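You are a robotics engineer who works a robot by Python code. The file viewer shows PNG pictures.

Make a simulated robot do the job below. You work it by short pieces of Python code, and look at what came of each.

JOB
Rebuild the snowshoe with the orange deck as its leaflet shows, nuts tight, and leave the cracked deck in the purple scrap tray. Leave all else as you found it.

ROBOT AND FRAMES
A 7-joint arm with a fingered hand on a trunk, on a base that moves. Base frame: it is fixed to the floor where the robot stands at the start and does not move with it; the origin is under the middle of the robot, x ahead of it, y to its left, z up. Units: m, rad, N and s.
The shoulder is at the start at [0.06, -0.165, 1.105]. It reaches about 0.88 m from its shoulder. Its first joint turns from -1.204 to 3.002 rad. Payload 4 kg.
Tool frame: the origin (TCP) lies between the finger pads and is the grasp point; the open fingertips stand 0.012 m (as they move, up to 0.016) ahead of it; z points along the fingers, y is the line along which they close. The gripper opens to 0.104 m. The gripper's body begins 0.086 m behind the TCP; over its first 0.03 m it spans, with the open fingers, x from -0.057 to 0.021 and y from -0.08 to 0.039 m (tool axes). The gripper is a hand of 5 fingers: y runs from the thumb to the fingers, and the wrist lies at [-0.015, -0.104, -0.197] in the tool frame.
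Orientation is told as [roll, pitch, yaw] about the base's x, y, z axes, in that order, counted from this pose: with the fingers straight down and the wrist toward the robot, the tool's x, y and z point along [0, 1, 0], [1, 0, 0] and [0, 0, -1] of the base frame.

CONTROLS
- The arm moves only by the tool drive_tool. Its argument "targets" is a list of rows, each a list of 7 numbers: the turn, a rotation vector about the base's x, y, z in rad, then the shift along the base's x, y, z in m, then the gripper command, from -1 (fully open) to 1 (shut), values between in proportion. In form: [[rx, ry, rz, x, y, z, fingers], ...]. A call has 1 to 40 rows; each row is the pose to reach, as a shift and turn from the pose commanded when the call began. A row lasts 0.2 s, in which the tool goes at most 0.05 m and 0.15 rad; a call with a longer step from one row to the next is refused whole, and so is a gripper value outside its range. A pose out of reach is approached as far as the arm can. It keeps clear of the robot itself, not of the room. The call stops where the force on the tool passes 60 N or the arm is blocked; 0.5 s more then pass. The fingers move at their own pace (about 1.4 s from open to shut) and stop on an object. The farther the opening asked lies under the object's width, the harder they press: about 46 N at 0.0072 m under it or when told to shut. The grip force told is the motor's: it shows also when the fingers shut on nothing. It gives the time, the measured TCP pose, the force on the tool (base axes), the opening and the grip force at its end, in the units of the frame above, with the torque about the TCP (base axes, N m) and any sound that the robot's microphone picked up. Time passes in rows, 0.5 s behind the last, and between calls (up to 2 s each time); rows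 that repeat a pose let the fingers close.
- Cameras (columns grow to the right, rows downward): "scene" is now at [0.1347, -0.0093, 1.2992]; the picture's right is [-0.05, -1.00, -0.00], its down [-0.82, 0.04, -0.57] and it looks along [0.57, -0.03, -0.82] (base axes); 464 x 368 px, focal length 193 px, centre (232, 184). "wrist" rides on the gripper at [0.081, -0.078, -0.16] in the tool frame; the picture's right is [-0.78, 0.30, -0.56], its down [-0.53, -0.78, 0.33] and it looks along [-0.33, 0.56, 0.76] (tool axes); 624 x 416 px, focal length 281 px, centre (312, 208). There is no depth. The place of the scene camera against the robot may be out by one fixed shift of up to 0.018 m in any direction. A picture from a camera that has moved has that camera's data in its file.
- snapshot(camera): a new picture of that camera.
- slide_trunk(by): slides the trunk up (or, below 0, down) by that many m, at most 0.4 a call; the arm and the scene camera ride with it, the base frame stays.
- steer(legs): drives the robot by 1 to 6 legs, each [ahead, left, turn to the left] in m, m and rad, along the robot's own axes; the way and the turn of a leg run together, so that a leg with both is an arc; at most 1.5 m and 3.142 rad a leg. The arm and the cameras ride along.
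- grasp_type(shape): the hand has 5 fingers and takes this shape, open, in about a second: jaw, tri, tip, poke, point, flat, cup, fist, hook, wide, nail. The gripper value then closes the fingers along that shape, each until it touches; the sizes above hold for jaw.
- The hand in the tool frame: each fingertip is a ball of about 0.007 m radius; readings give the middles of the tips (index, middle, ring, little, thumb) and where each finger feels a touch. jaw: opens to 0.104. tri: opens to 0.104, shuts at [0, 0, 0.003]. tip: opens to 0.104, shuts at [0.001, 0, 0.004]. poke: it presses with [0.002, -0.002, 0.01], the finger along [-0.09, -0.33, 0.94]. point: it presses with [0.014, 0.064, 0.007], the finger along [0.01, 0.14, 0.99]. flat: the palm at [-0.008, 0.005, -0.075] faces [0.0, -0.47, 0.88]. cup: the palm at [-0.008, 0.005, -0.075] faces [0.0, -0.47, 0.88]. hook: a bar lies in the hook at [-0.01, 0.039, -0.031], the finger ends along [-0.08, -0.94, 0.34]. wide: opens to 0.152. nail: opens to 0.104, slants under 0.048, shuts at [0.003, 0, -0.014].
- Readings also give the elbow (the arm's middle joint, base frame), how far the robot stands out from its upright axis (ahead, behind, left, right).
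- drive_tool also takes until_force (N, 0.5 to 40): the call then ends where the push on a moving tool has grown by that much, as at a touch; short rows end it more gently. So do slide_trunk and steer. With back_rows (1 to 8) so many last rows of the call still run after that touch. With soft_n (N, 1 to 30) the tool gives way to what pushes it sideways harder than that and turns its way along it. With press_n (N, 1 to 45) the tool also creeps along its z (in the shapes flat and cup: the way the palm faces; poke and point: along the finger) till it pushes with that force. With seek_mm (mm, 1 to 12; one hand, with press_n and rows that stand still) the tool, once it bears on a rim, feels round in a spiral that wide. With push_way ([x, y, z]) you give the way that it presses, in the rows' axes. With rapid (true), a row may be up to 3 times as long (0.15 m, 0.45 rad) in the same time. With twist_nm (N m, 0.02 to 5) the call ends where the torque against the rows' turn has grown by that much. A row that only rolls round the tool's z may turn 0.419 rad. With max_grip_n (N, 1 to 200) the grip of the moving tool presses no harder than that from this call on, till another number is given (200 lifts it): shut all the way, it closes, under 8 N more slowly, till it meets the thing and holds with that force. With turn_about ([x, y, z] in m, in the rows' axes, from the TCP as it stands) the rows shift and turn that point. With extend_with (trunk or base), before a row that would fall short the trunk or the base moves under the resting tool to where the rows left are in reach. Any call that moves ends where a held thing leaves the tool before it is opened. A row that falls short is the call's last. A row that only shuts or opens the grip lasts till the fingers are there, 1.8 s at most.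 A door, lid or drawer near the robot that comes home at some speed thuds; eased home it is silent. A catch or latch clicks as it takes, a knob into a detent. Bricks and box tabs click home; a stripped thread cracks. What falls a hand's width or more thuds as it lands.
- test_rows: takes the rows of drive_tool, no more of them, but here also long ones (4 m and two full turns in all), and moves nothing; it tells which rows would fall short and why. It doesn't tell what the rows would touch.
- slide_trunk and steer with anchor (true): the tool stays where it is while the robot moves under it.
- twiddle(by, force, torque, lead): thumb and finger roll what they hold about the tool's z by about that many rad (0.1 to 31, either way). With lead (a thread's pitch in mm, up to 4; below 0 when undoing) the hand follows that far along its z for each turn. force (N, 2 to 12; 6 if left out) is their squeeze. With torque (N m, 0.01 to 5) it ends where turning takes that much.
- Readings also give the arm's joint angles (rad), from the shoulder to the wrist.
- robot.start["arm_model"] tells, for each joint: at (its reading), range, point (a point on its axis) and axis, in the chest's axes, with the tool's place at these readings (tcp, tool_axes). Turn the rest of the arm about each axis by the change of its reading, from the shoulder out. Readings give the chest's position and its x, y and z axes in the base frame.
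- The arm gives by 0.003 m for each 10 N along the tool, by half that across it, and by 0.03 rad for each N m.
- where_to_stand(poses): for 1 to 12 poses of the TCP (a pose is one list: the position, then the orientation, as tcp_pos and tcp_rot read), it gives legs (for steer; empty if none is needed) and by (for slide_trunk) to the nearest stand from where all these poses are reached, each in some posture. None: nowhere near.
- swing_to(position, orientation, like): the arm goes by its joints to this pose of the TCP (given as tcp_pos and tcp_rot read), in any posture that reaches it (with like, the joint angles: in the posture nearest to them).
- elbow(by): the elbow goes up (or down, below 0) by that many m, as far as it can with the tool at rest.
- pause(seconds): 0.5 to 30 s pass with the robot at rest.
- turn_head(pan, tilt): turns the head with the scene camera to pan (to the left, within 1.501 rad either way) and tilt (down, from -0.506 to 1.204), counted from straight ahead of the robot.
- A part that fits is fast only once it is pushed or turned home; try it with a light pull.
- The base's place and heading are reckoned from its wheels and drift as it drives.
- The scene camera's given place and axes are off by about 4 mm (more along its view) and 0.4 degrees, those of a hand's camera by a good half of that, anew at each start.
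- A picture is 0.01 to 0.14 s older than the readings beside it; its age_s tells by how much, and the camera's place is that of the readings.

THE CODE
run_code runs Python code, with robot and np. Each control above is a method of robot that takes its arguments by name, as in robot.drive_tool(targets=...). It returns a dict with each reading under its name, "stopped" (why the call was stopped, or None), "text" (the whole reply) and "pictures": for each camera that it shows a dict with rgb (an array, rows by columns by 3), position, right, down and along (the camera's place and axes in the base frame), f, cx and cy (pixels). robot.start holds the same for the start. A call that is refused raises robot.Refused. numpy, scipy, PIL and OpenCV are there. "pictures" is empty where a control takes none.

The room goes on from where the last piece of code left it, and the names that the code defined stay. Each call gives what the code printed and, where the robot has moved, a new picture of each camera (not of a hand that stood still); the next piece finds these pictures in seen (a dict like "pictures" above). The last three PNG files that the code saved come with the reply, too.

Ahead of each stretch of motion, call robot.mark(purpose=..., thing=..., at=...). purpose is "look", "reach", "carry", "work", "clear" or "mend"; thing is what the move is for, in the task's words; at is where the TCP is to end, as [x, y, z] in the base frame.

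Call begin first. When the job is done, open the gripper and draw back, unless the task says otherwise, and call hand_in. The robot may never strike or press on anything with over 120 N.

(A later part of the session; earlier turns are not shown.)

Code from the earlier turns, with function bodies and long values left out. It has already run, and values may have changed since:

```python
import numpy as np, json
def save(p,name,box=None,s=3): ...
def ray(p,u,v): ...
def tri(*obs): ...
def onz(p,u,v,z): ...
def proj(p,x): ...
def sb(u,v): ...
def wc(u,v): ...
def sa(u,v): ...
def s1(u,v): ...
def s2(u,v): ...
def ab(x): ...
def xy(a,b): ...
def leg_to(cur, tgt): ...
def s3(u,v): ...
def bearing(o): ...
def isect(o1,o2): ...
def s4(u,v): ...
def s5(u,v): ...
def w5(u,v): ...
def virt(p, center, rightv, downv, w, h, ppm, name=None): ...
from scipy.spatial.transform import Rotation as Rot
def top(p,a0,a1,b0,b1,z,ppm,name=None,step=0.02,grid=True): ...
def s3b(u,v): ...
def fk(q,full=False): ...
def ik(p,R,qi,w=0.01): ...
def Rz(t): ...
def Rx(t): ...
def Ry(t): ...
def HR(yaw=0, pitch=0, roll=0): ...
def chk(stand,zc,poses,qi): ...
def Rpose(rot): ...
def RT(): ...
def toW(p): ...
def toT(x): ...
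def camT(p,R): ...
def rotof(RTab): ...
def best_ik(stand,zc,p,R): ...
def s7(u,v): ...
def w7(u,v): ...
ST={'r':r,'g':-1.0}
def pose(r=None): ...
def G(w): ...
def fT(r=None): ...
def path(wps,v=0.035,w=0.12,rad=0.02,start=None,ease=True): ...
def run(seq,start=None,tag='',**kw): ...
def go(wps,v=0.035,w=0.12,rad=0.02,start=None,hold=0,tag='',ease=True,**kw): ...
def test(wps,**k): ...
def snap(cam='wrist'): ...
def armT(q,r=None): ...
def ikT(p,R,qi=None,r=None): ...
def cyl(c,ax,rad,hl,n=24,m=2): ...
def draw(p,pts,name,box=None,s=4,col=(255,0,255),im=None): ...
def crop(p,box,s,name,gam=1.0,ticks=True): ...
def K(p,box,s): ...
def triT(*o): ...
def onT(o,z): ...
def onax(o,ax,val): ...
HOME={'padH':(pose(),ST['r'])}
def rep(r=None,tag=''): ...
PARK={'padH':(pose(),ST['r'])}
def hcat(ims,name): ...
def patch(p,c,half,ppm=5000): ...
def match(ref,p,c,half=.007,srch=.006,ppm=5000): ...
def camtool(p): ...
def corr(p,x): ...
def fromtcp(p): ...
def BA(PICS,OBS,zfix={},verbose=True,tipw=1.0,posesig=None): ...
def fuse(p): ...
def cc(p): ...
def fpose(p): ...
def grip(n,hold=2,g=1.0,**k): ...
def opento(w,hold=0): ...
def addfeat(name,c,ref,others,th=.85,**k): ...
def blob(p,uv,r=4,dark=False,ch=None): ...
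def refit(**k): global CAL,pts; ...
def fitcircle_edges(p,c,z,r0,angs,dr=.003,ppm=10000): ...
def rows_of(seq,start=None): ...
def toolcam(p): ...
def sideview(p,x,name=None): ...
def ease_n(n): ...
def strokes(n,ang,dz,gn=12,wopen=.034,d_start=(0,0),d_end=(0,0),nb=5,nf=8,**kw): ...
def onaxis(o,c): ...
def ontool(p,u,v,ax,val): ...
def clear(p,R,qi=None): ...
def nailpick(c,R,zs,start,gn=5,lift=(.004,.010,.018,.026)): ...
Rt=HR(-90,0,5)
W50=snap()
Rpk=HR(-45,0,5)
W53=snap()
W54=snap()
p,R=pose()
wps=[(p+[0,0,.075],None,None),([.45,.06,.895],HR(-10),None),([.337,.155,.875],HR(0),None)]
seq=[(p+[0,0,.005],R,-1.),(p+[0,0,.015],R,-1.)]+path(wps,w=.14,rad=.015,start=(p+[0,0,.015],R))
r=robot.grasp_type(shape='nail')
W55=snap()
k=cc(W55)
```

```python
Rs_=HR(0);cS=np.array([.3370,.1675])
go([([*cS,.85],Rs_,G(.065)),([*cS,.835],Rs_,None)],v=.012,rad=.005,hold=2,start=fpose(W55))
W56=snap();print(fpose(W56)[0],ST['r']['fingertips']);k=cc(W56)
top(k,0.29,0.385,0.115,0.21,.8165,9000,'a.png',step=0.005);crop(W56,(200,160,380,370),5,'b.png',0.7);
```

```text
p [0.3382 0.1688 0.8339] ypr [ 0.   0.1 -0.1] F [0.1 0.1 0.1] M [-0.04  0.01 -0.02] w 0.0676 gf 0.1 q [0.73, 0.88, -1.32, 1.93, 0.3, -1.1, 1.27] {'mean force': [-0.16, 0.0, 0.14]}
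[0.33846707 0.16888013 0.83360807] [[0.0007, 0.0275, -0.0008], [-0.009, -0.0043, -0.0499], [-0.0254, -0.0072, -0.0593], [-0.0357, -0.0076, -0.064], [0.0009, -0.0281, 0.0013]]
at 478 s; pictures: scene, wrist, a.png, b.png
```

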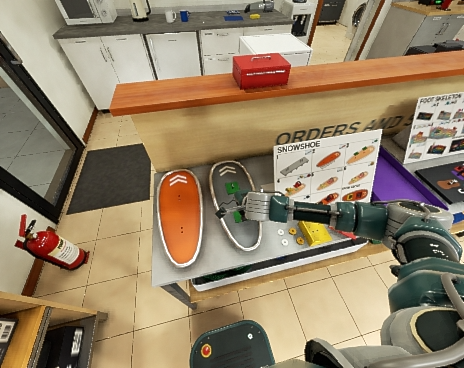

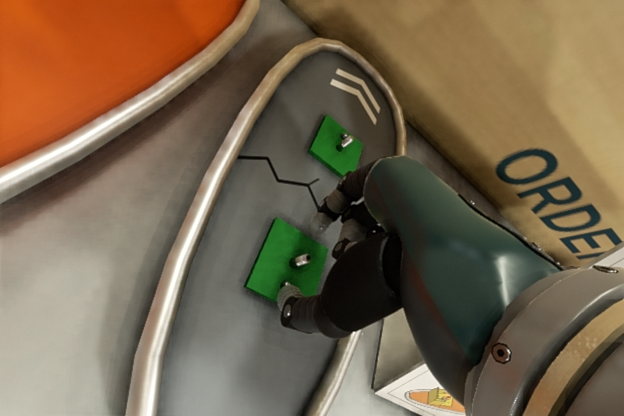

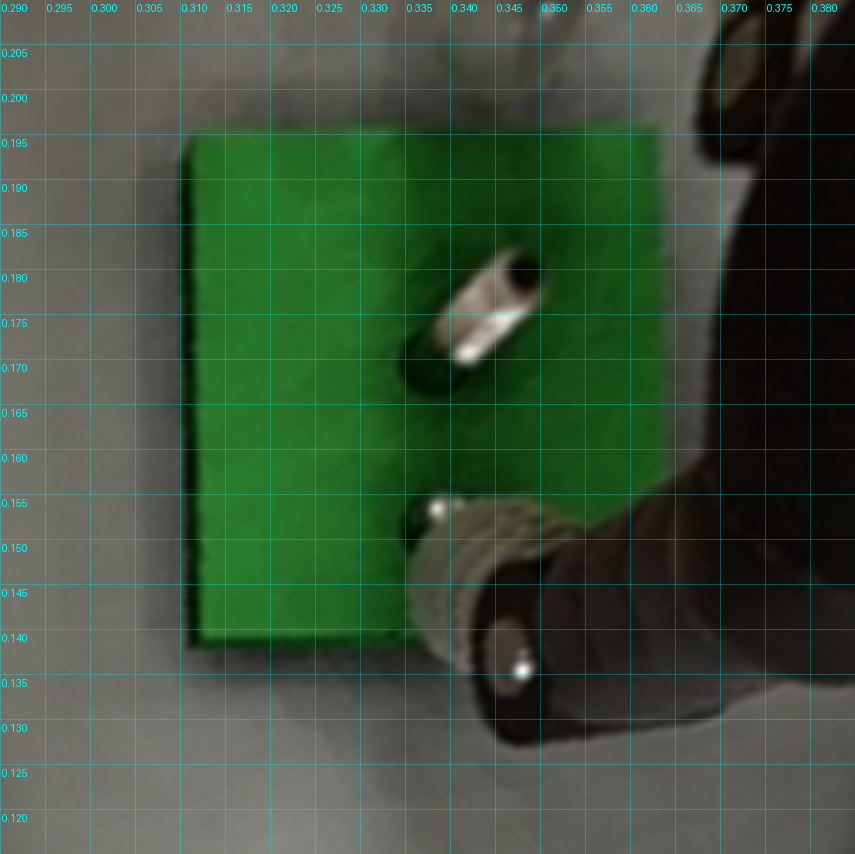

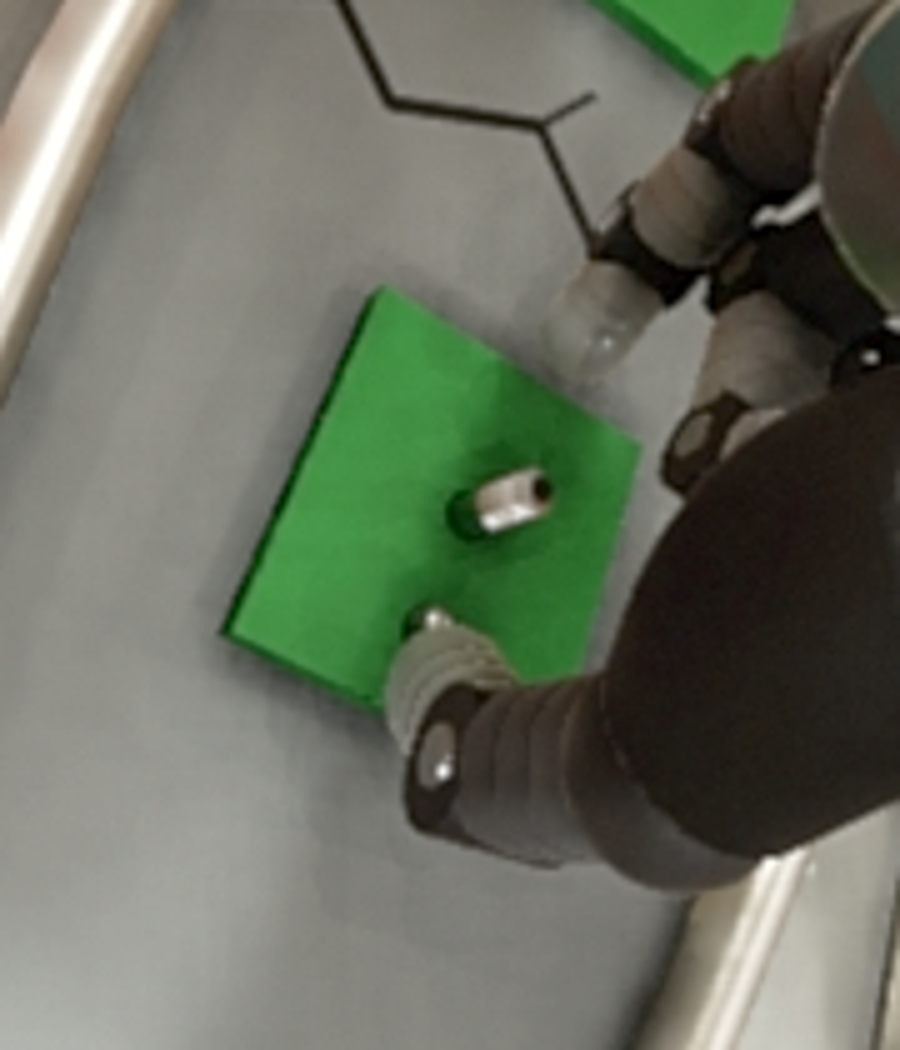

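```python
r=robot.grasp_type(shape='tri');ST['r']=r;ST['g']=-1.0
go([([*cS,.8335],Rs_,G(.068))],hold=2,start=fpose(W56));print(ST['r']['fingertips'])
go([([*cS,.826],Rs_,None)],v=.004,until_force=3)
r=robot.drive_tool(targets=[[0,0,0,0,0,0,ST['g']]]*4,press_n=3);ST['r']=r;rep()
grip(5,hold=4,press_n=3)
W57=snap();print(fpose(W57)[0],ST['r']['fingertips']);HOME['spH']=(fpose(W57),ST['r'])
crop(W57,(200,160,380,370),5,'b.png',0.7);
```

```text
p [0.3359 0.1671 0.8338] ypr [0.1 0.1 0.5] F [1.2 0.3 0.3] M [-0.02 -0.01 -0.02] w 0.0609 gf 0.1 q [0.73, 0.89, -1.32, 1.93, 0.3, -1.1, 1.27] {'mean force': [-0.06, -0.11, 0.17]}
[[0.0091, 0.0385, 0.0056], [-0.0095, 0.0378, 0.0029], [-0.0241, -0.0073, -0.0568], [-0.0362, -0.0083, -0.0624], [0.0011, -0.0339, 0.0028]]
 p [0.3373 0.1684 0.8268] ypr [ 0.1 -0.1  0.1] F [-0.6  0.5  0. ] M [-0.01 -0.02  0.01] w 0.0672 gf 0.0 q [0.72, 0.88, -1.32, 1.91, 0.3, -1.09, 1.27] {}
 p [0.3382 0.1698 0.8222] ypr [ 0.2  0.2 -0.1] F [-0.6 -0.3  4.5] M [ 0.04 -0.01  0.01] w 0.0671 gf 0.0 q [0.71, 0.87, -1.32, 1.9, 0.28, -1.08, 1.27] {'mean force': [-0.04, 0.04, 0.76], 'touch': [None, [-0.011, 0.0401, 0.0113], None, None, [0.004, -0.0471, 0.0107]]}
grip p [0.3381 0.1695 0.8224] ypr [ 0.1  0.1 -0.1] F [-0.2  0.   3.4] M [ 0.02  0.03 -0.02] w 0.0508 gf 5.0 q [0.71, 0.87, -1.32, 1.91, 0.29, -1.08, 1.27] {'mean force': [-0.27, 0.55, 3.49], 'touch': [[0.0099, 0.0275, 0.0076], [-0.0082, 0.0263, 0.006], None, None, [0.0006, -0.0301, 0.0062]]}
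[0.33848153 0.16819215 0.82242031] [[0.0093, 0.0314, 0.0036], [-0.0081, 0.0318, 0.0026], [-0.0249, -0.0065, -0.0587], [-0.0364, -0.0073, -0.0644], [-0.0006, -0.0347, 0.003]]
at 484 s; pictures: scene, wrist, b.png
```

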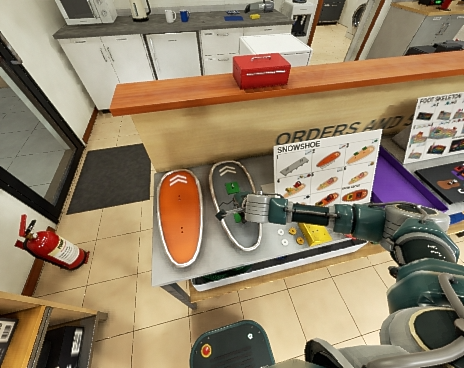

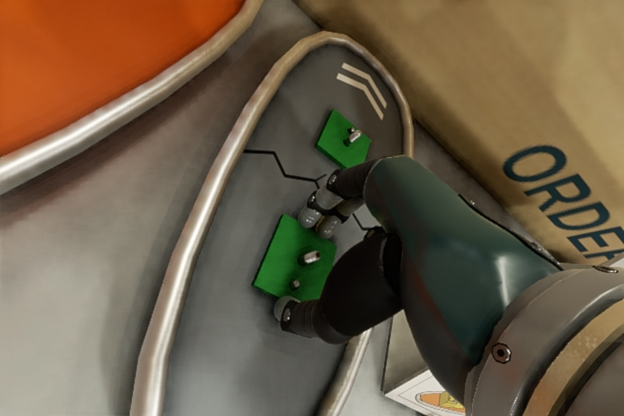

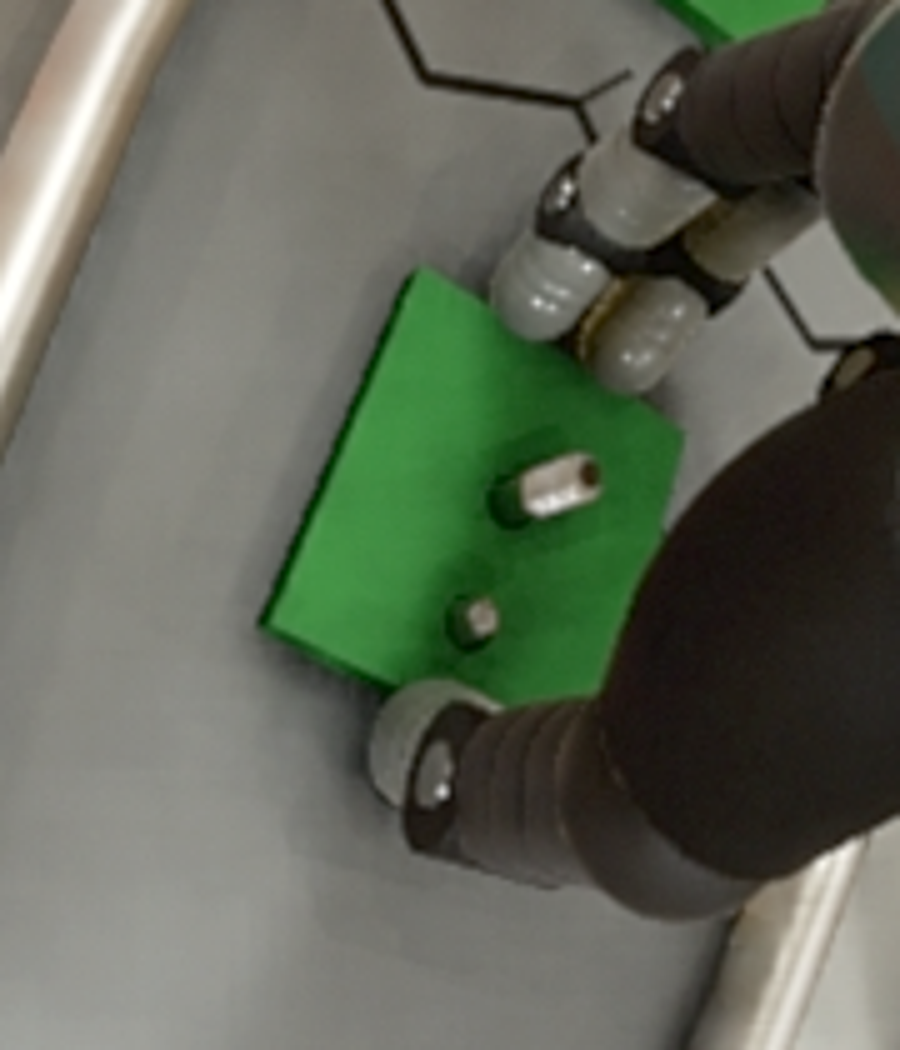

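```python
robot.mark(purpose="carry",thing="green spacer of the heel",at=toW([.218,.04,.792]).tolist())
p,R=pose()
run([(p+[0,0,z],R,1.) for z in (.002,.005,.009,.012,.012)])
W58=snap();print(ST['r']['fingertips'])
hcat([crop(W57,(230,190,360,330),6,None,0.7),crop(W58,(230,190,360,330),6,None,0.7)],'a.png')
```

```text
p [0.3376 0.1687 0.8331] ypr [ 0.1 -0.1 -0.1] F [-1.4 -0.5  1.3] M [-0.01 -0.01  0.02] w 0.0268 gf 0.0 q [0.72, 0.88, -1.31, 1.92, 0.3, -1.1, 1.26] {'stopped': 'stopped in row 5: the held thing left the tool; the commanded pose is now the measured one', 'touch': [None, None, None, None, [-0.0001, -0.0206, 0.0086]]}
[[0.0084, 0.0206, 0.0043], [-0.0091, 0.021, 0.0036], [-0.0253, -0.0069, -0.0553], [-0.0356, -0.0077, -0.0619], [-0.0004, -0.0229, 0.0029]]
at 487 s; pictures: scene, wrist, a.png
```

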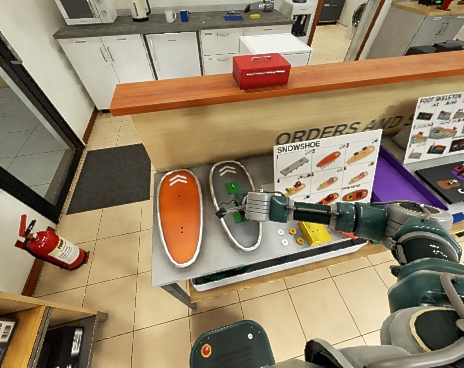

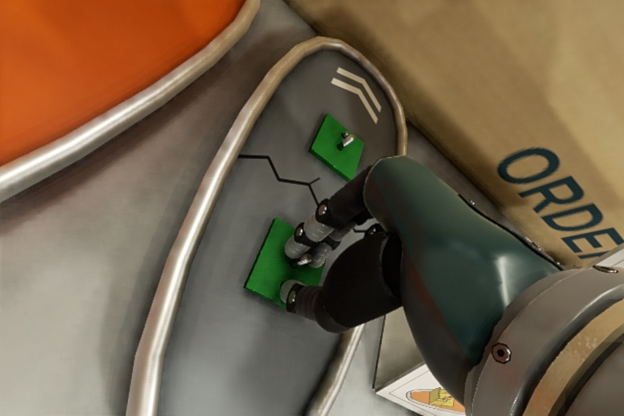

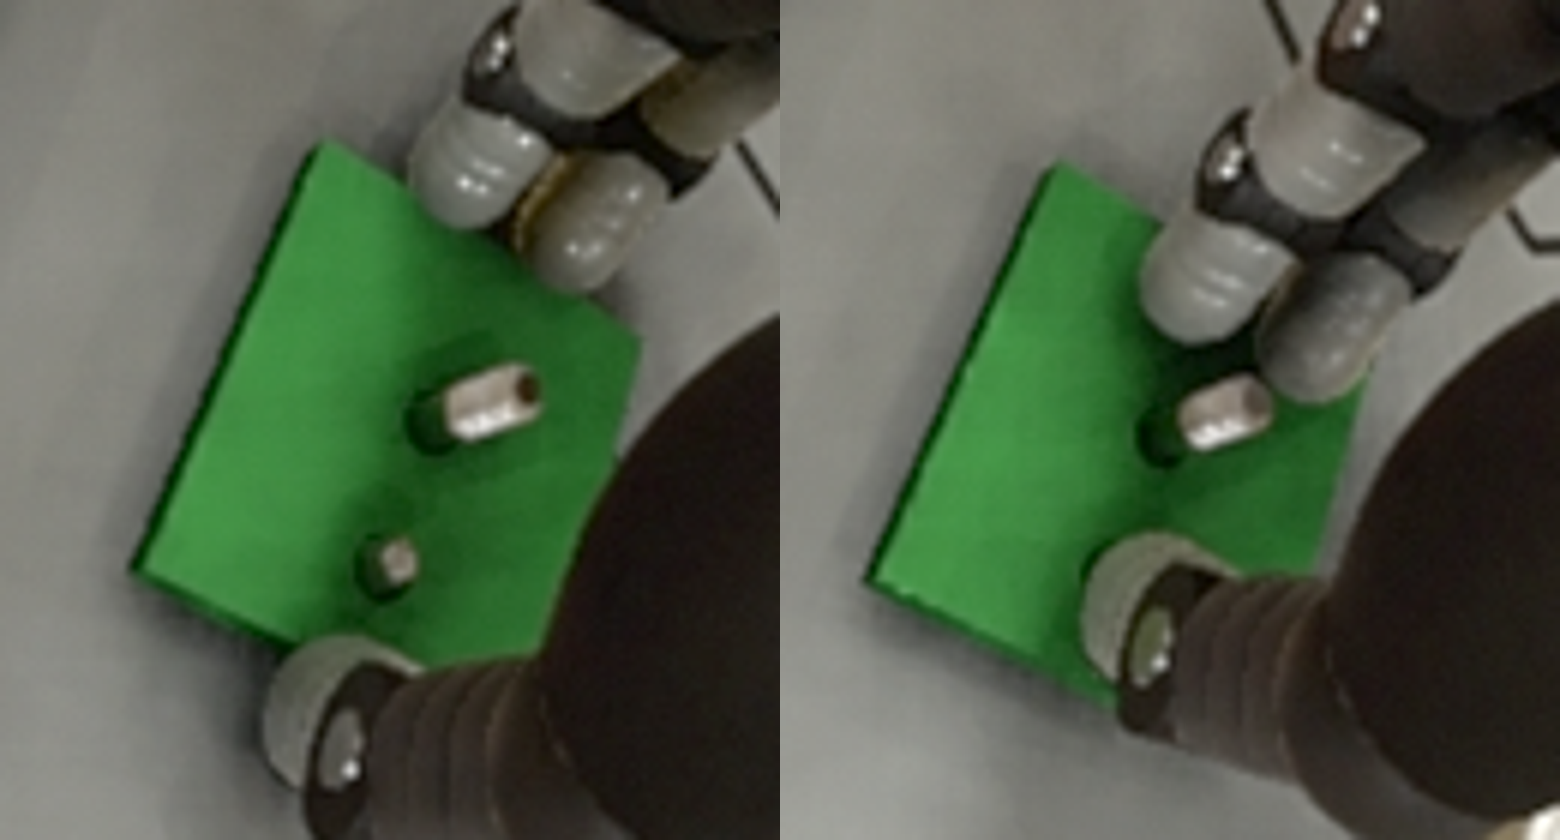

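```python
robot.mark(purpose="mend",thing="green spacer of the heel",at=toW([.337,.165,.81]).tolist())
r=robot.grasp_type(shape='nail');ST['r']=r;ST['g']=-1.0;rep()
Rs_=HR(-90)
wps=[([*cS,.85],HR(-25),None),([*cS,.85],HR(-75),G(.05)),([*cS,.838],Rs_,None)]
test(wps+[([*cS,.805],Rs_,None)],w=.14)
go(wps,w=.14,hold=3)
print(ST['r']['fingertips'])
W59=snap();crop(W59,(200,160,400,370),5,'b.png',0.7);
```

```text
p [0.3383 0.1684 0.8326] ypr [ 0.1 -0.1 -0.1] F [-0.7  0.2 -0.5] M [-0.02  0.03  0.  ] w 0.0972 gf 0.1 q [0.72, 0.88, -1.31, 1.93, 0.31, -1.1, 1.26] {}
every row is in reach
fingertips at the last pose, as now bent (base frame): [[0.762, -0.128, 0.802], [0.705, -0.146, 0.852], [0.704, -0.162, 0.86], [0.705, -0.173, 0.867], [0.648, -0.146, 0.804]]
 p [0.3379 0.1691 0.8396] ypr [-90.1   0.   -0.1] F [ 0.2 -0.7  0. ] M [-0.01  0.   -0.03] w 0.05 gf 0.2 q [0.89, 0.48, -1.35, 1.56, 0.64, -2.01, 2.57] {'mean force': [-0.04, 0.05, -0.22]}
[[0.0009, 0.0313, -0.0112], [-0.009, -0.0034, -0.0468], [-0.0246, -0.0068, -0.0555], [-0.0372, -0.0077, -0.061], [-0.0001, -0.032, -0.0136]]
at 491 s; pictures: scene, wrist, b.png
```

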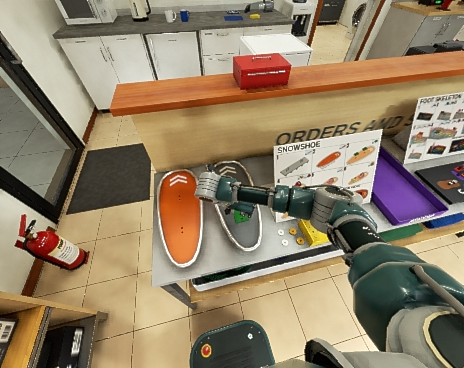

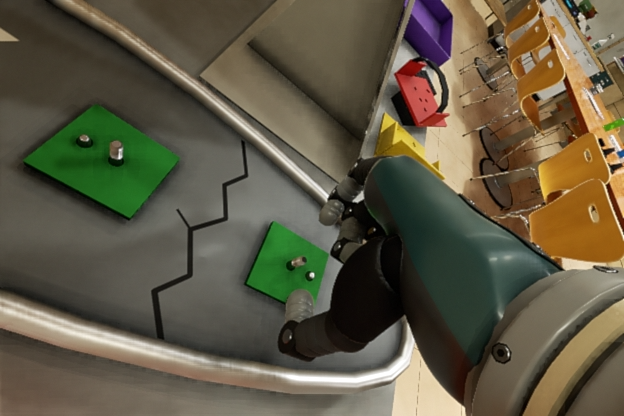

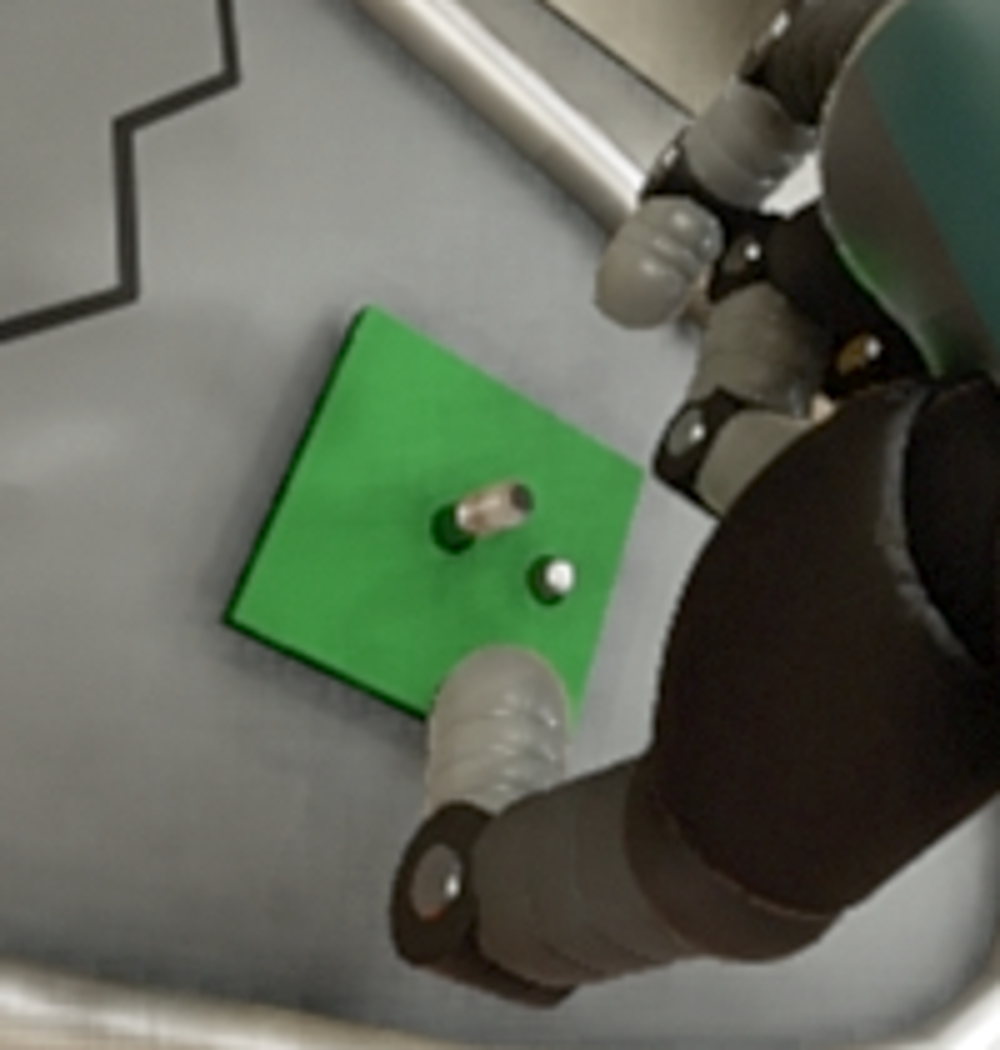

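```python
Rs4=HR(-90,4.4,0);NM2=np.array([.001,-.0004,-.005])
k=cc(W59);top(k,0.29,0.385,0.115,0.21,.8155,9000,'a.png',step=0.005)
tg=np.array([.3370-.0015,.1675,.8225])-Rs4@NM2
test([(tg,Rs4,None),(tg-[0,0,.011],Rs4,None)])
go([(tg,Rs4,None)],v=.006,hold=1,start=fpose(W59))
W60=snap();p,R=fpose(W60);ft=np.array(ST['r']['fingertips']);print(p+R@ft[0],p+R@ft[4])
k=cc(W60);top(k,0.29,0.385,0.115,0.21,.8155,9000,'b.png',step=0.005);
```

```text
every row is in reach
fingertips at the last pose, as now bent (base frame): [[0.737, -0.134, 0.819], [0.7, -0.15, 0.851], [0.699, -0.166, 0.859], [0.7, -0.178, 0.865], [0.673, -0.145, 0.815]]
 p [0.3337 0.1645 0.8154] ypr [-90.2   4.1  -0.3] F [-0.1  0.  -0.1] M [-0.   -0.02  0.  ] w 0.05 gf 0.0 q [0.87, 0.42, -1.39, 1.47, 0.58, -2.02, 2.58] {}
[0.36450798 0.1651176  0.82835838] [0.30119761 0.16426197 0.82618688]
at 493 s; pictures: scene, wrist, a.png, b.png
```

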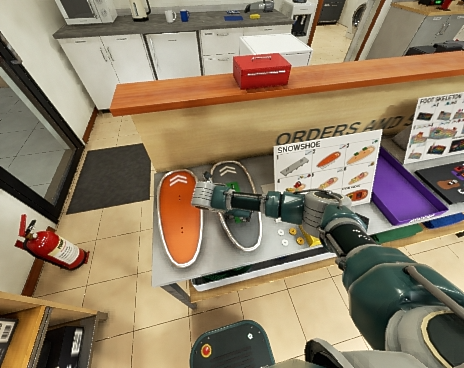

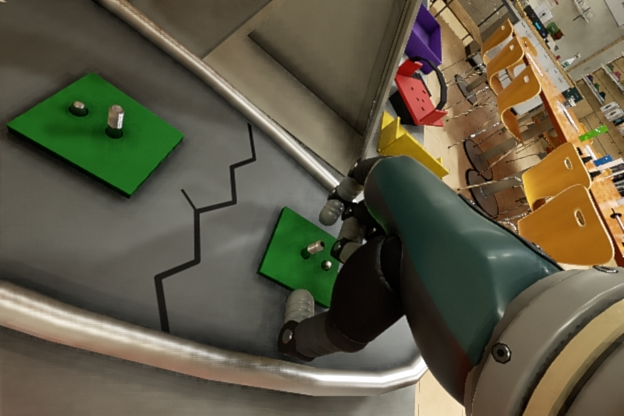

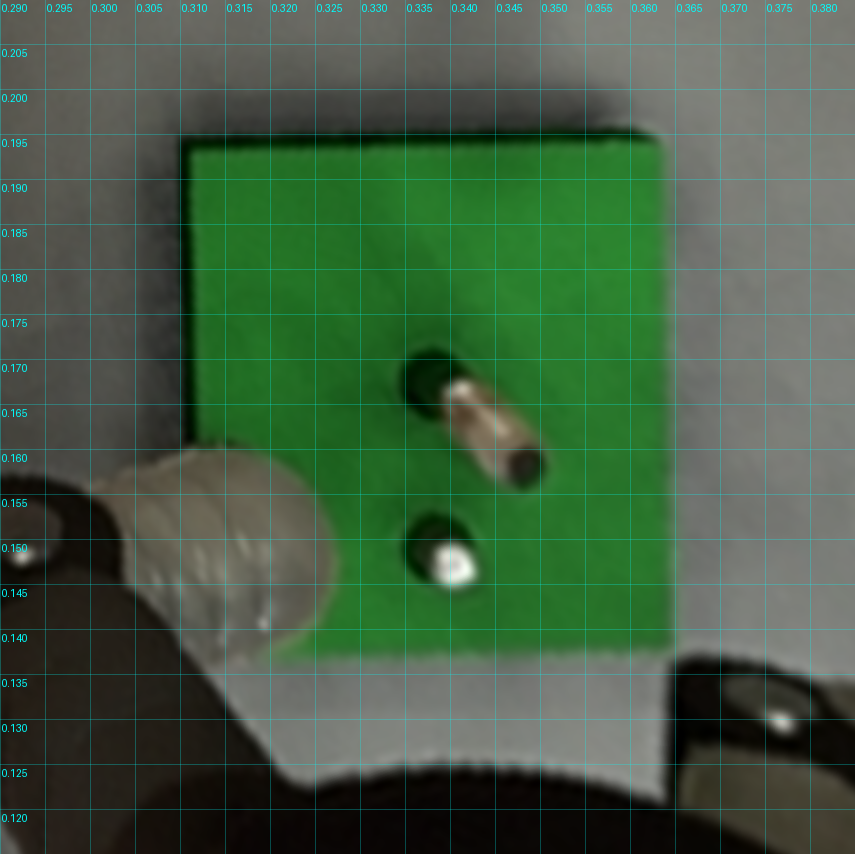

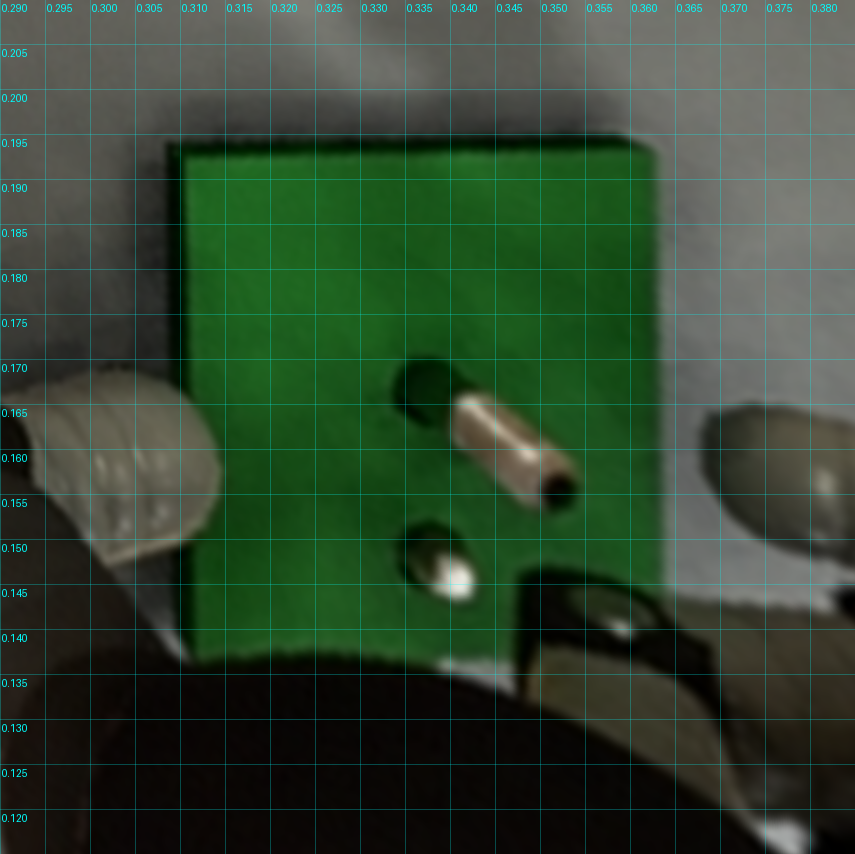

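```python
p,R=fpose(W60)
go([(p+[.0028,-.0003,-.003],R,None),(p+[.0028,-.0003,-.011],R,None)],v=.002,rad=.0005,start=(p,R),until_force=2,ease=False)
def tips():
    p,R=pose();ft=np.array(ST['r']['fingertips']);print('   index',(p+R@ft[0]).round(4),'thumb',(p+R@ft[4]).round(4),'dist',round(ft[0,1]-ft[4,1],4))
tips()
p,R=pose()
seq=[(p+[.0028*s,0,0],R@Rot.from_rotvec([0,0,0]).as_matrix(),ST['g']) for s in (.33,.66,1,1)]
Rl=HR(-90,2.1,0);dR=Rl@HR(-90,4.2,0).T
seq+=[(seq[-1][0],dR@R,ST['g'])]*4
run(seq,press_n=3);tips()
W61=snap();crop(W61,(240,170,380,350),6,'b.png',0.7);
```

```text
p [0.3385 0.1656 0.8098] ypr [-90.2   4.   -0.2] F [0.1 0.1 1.2] M [0.01 0.04 0.01] w 0.0496 gf 0.3 q [0.86, 0.42, -1.39, 1.46, 0.58, -2.0, 2.58] {'stopped': "stopped in row 6: the force on the tool changed by as much as was asked; the commanded pose now lies on the row's line, as far along as the tool got", 'touch': [None, None, None, None, [-0.0023, -0.028, -0.006]]}
   index [0.369  0.1665 0.8232] thumb [0.3057 0.1657 0.8211] dist 0.0633
 p [0.3408 0.1655 0.8096] ypr [-89.9   2.2  -0.1] F [-2.9  0.2  2.8] M [-0.    0.06  0.  ] w 0.0502 gf 0.0 q [0.85, 0.44, -1.38, 1.48, 0.58, -1.97, 2.57] {'mean force': [-2.55, -0.14, 2.12], 'touch': [None, None, None, None, [-0.0012, -0.0278, -0.0083]]}
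   index [0.3717 0.1664 0.822 ] thumb [0.3071 0.1662 0.8214] dist 0.0646
at 497 s; pictures: scene, wrist, b.png
```

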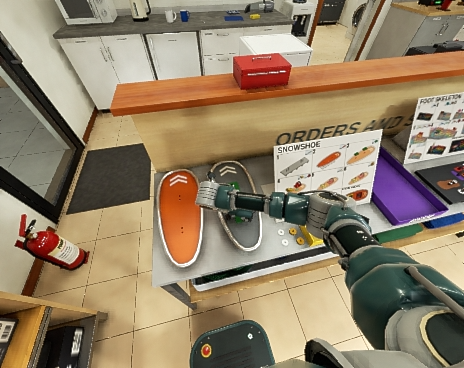

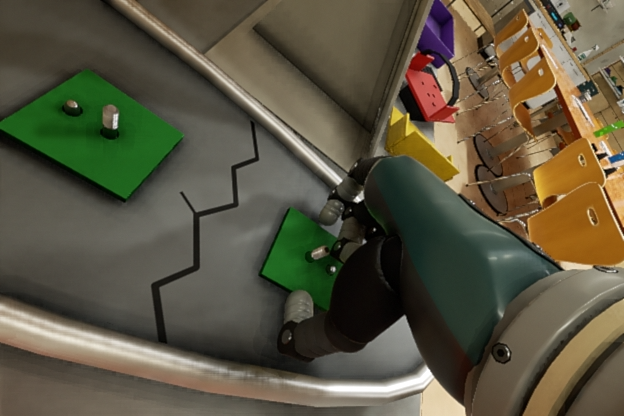

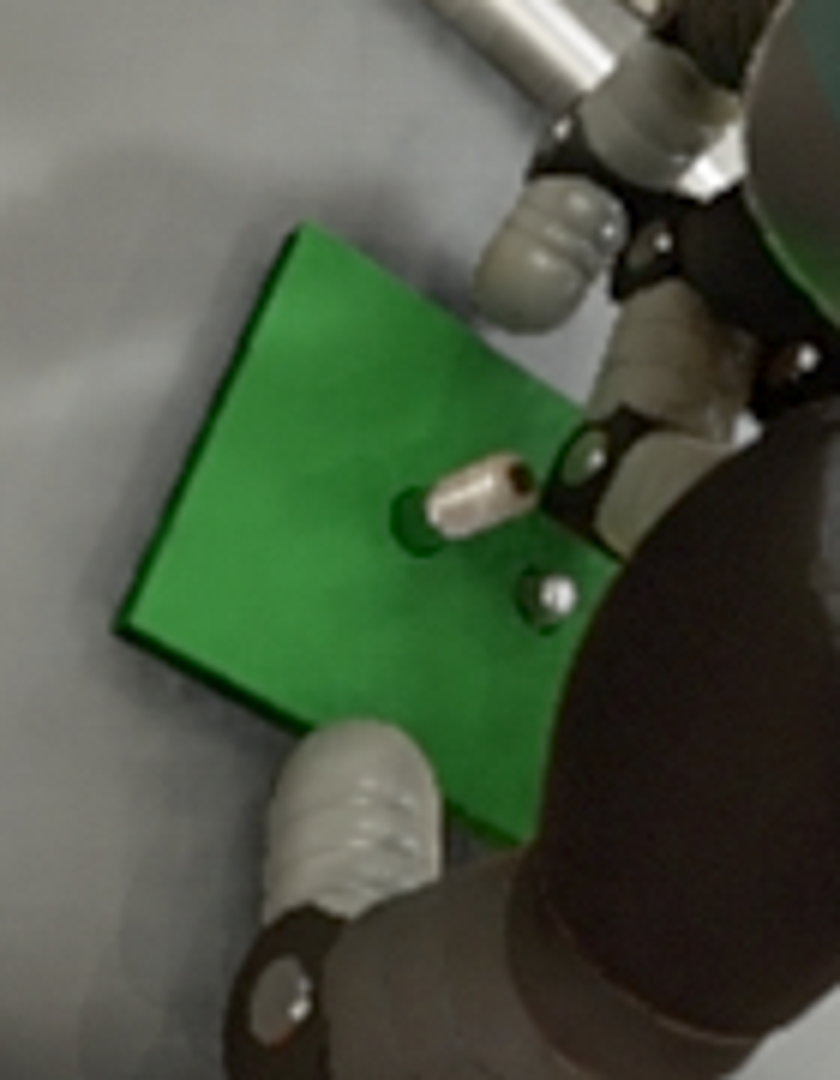

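```python
p,R=pose()
seq=[(p+[-.003*s,0,0],R,ST['g']) for s in (.33,.66,1,1,1,1,1)]
run(seq,press_n=5);tips()
W62=snap();crop(W62,(240,170,380,350),6,'b.png',0.7);
```

```text
p [0.3385 0.1654 0.8081] ypr [-89.9   2.2  -0. ] F [-0.8  0.5  4.3] M [0.02 0.09 0.02] w 0.0503 gf 0.0 q [0.85, 0.44, -1.38, 1.47, 0.58, -1.98, 2.57] {'mean force': [-0.54, 0.24, 4.37], 'touch': [None, None, None, None, [-0.0016, -0.0268, -0.0062]]}
   index [0.3693 0.1663 0.8205] thumb [0.3056 0.1653 0.8213] dist 0.0637
at 498 s; pictures: scene, wrist, b.png
```

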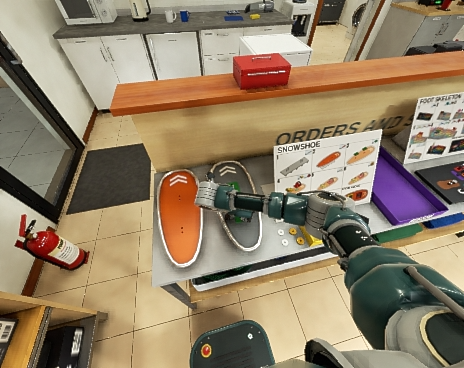

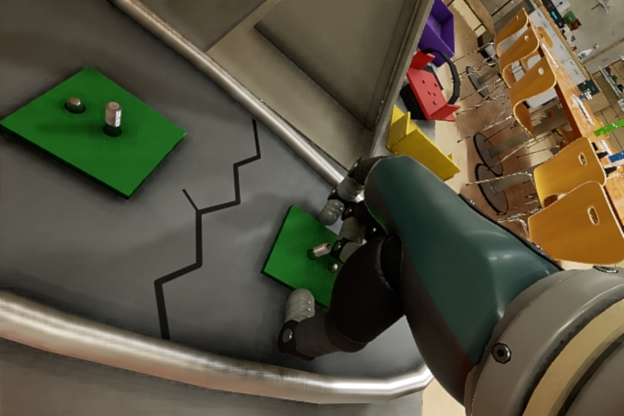

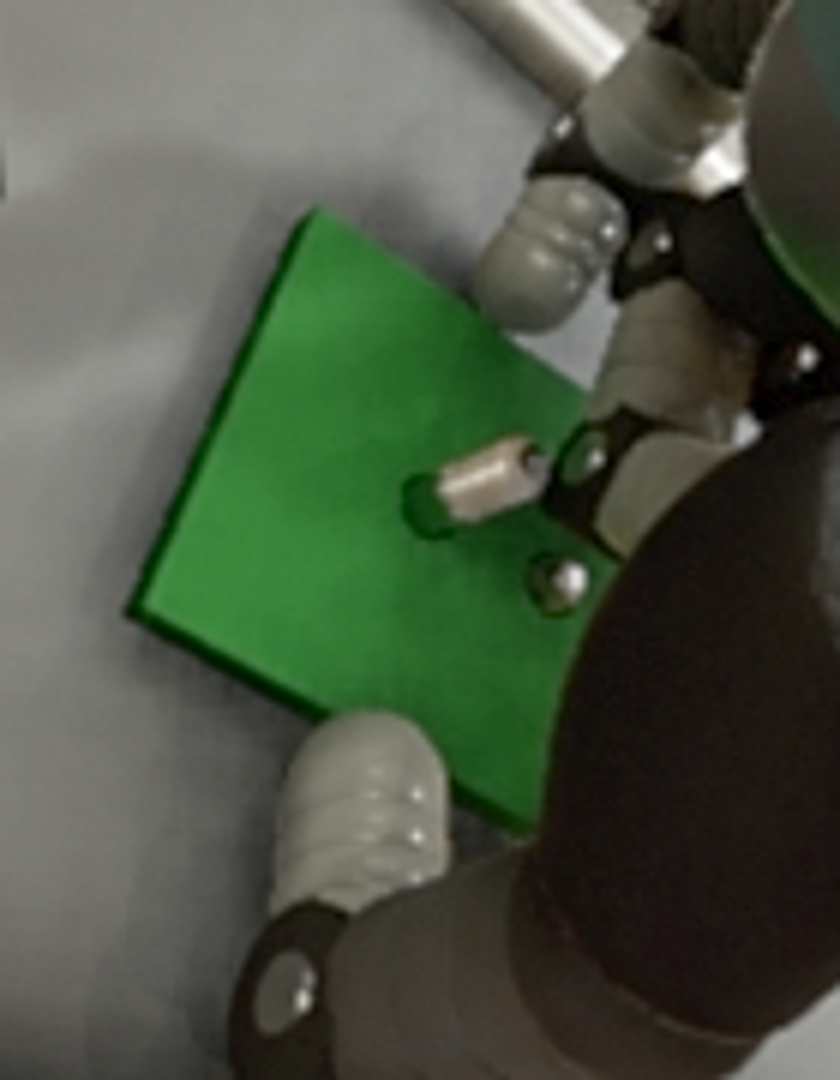

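```python
p,R=pose();dR=HR(-90,1.2,0)@HR(-90,2.2,0).T
seq=[(p+[-.0035*s,0,0],dR@R,ST['g']) for s in (.25,.5,.75,1,1,1,1,1)]
run(seq,press_n=3);tips()
W63=snap();crop(W63,(240,170,380,350),6,'b.png',0.7);
```

```text
p [0.3351 0.1652 0.8084] ypr [-89.9   1.3   0.1] F [ 1.2 -0.7  4.7] M [-0.02  0.05  0.03] w 0.0503 gf 0.1 q [0.85, 0.44, -1.37, 1.48, 0.58, -1.97, 2.57] {'mean force': [1.48, 0.19, 2.78], 'touch': [[-0.0008, 0.0279, -0.0093], None, None, None, [-0.0018, -0.029, -0.0049]]}
   index [0.3684 0.1645 0.8216] thumb [0.3004 0.1653 0.8207] dist 0.068
at 501 s; pictures: scene, wrist, b.png
```

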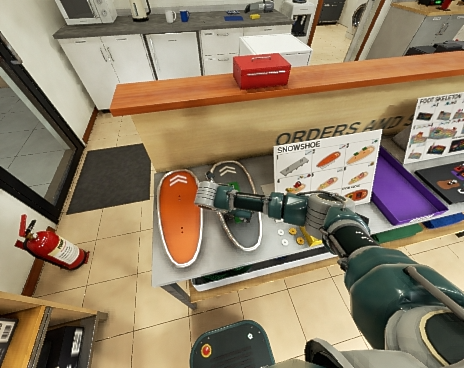

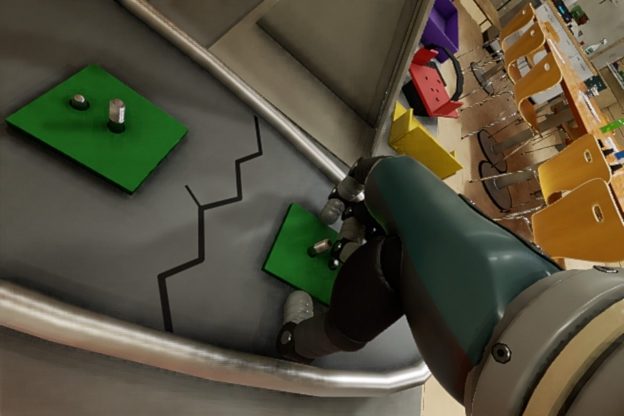

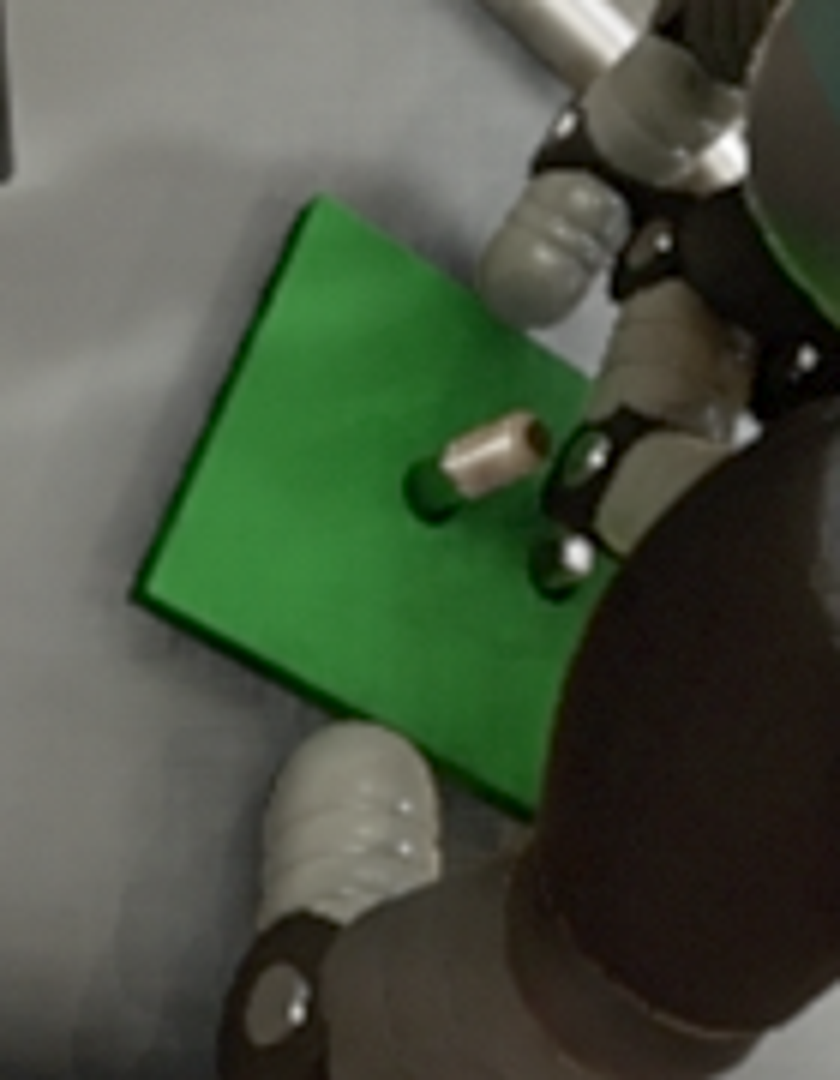

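```python
p,R=pose()
seq=[(p+[.0025*s,0,0],R,ST['g']) for s in (.5,1,1,1,1)]
run(seq,press_n=4);tips()
grip(5,hold=3,press_n=4);tips()
W64=snap();HOME['spH']=(fpose(W64),ST['r'])
p,R=pose()
run([(p+[0,0,z],R,1.) for z in (.003,.007,.012,.012,.012)]);tips()
W65=snap()
hcat([crop(W64,(240,180,370,330),6,None,0.7),crop(W65,(240,180,370,330),6,None,0.7)],'a.png')
```

```text
p [0.338  0.1659 0.807 ] ypr [-89.9   1.3   0.1] F [-0.9 -0.1  4. ] M [-0.    0.06  0.03] w 0.0501 gf 0.1 q [0.85, 0.44, -1.36, 1.48, 0.58, -1.97, 2.57] {'mean force': [0.23, 0.01, 3.13], 'touch': [[0.001, 0.0259, -0.0102], None, None, None, [-0.0031, -0.0281, -0.0052]]}
   index [0.3684 0.1664 0.819 ] thumb [0.3036 0.165  0.8189] dist 0.0648
grip p [0.3384 0.1655 0.806 ] ypr [-89.9   1.4   0.1] F [0.3 0.5 2.8] M [0.03 0.01 0.01] w 0.0452 gf 5.1 q [0.84, 0.44, -1.37, 1.48, 0.58, -1.96, 2.57] {'mean force': [-0.31, -0.24, 3.21], 'touch': [[0.0013, 0.027, -0.0106], None, None, None, [0.0007, -0.0247, -0.0104]]}
   index [0.3687 0.1667 0.8205] thumb [0.308  0.1662 0.8191] dist 0.0607
 p [0.3377 0.165  0.8171] ypr [-89.9   1.4   0.1] F [-0.2  0.1 -0.1] M [-0.03  0.01  0.03] w 0.0446 gf 4.9 q [0.85, 0.45, -1.35, 1.51, 0.59, -1.99, 2.57] {'mean force': [-0.32, 0.66, -0.31], 'touch': [[-0.0024, 0.0272, -0.0077], None, None, None, [-0.0025, -0.0254, -0.0073]]}
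   index [0.368  0.1662 0.8316] thumb [0.3073 0.1657 0.8304] dist 0.0607
at 504 s; pictures: scene, wrist, a.png
```

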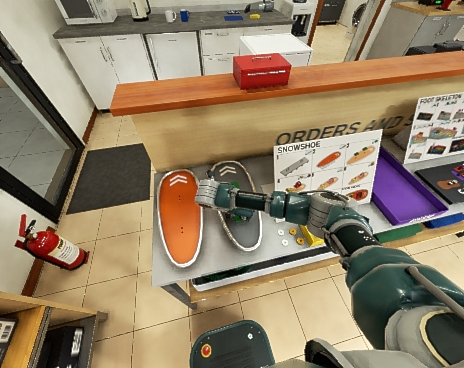

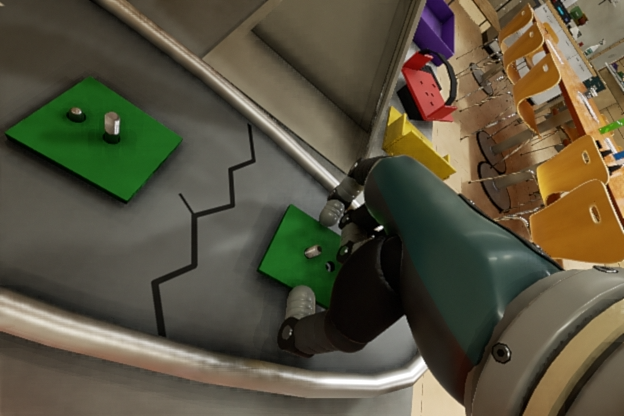

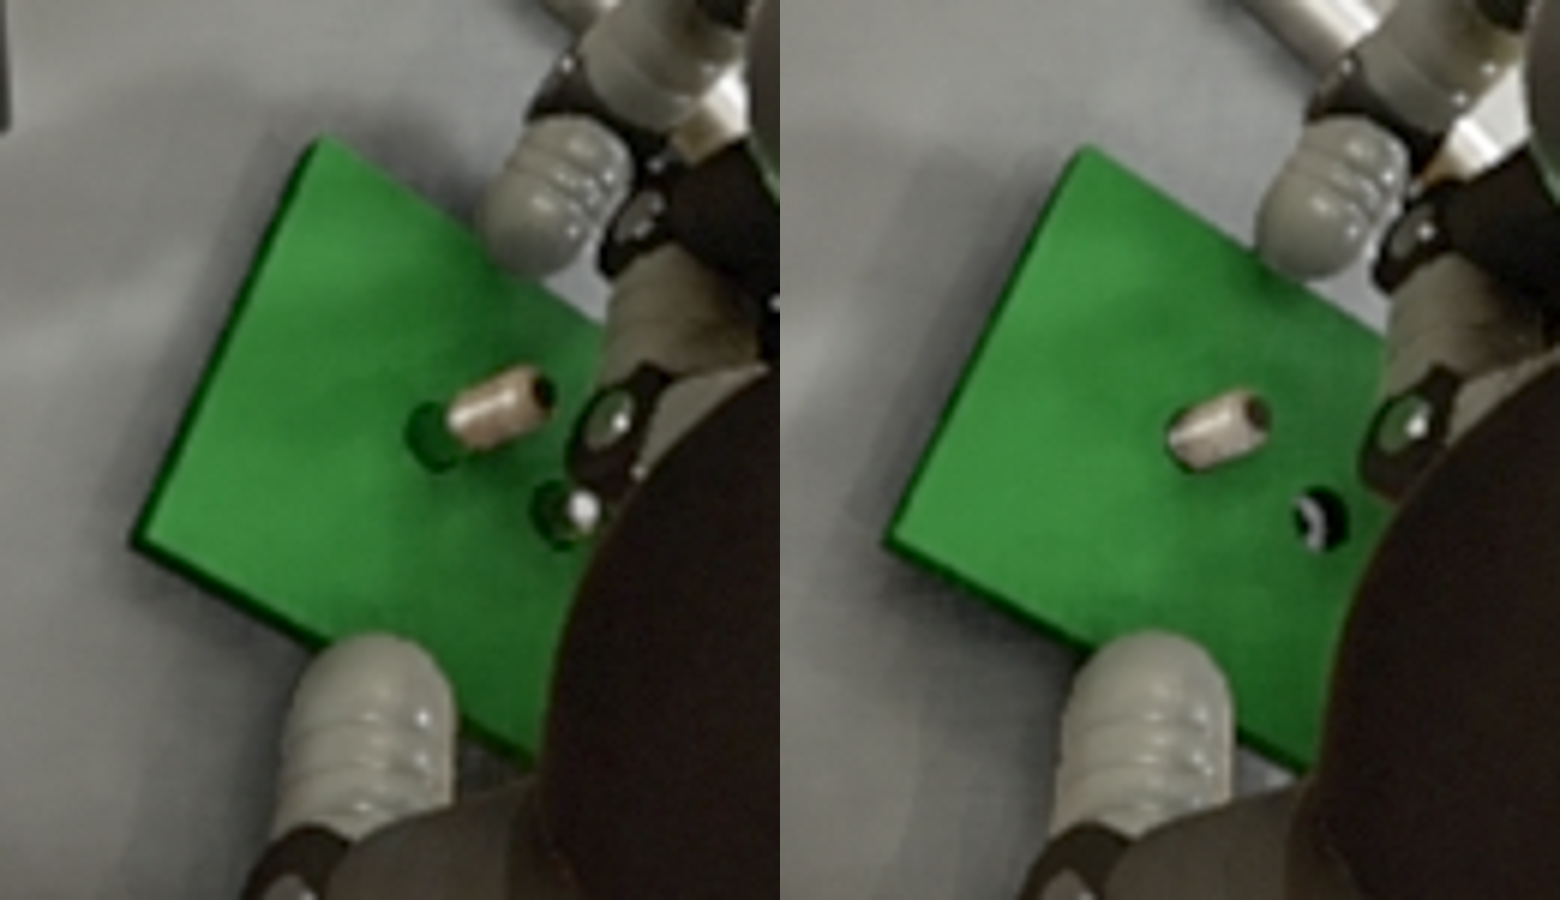

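```python
robot.mark(purpose="carry",thing="green spacer of the heel",at=toW([.215,.042,.775]).tolist())
p,R=pose();Rpk=HR(0,1.4,0)
run([(p+[0,0,z],R,1.) for z in (.004,.010,.017,.024,.028)])
W66=snap()
p,R=pose()
wps=[([.30,.11,.848],HR(-45,1.4,0),None),([.225,.045,.842],HR(-5,1.4,0),None),([.215,.042,.815],Rpk,None),([.215,.042,.785],Rpk,None)]
test(wps,w=.12,v=.025)
hcat([crop(W65,(240,180,370,330),6,None,0.7),crop(W66,(240,180,370,330),6,None,0.7)],'a.png')
```

```text
p [0.3384 0.1647 0.8471] ypr [-89.9   1.4   0.1] F [ 0.4 -0.2 -1.2] M [0.02 0.05 0.01] w 0.0446 gf 5.2 q [0.96, 0.48, -1.43, 1.57, 0.71, -2.02, 2.63] {'touch': [[-0.0041, 0.0263, -0.0083], None, None, None, [-0.0024, -0.0265, -0.0054]]}
every row is in reach
fingertips at the last pose, as now bent (base frame): [[0.6, -0.25, 0.798], [0.615, -0.282, 0.84], [0.632, -0.283, 0.847], [0.644, -0.281, 0.852], [0.61, -0.31, 0.797]]
at 506 s; pictures: scene, wrist, a.png
```

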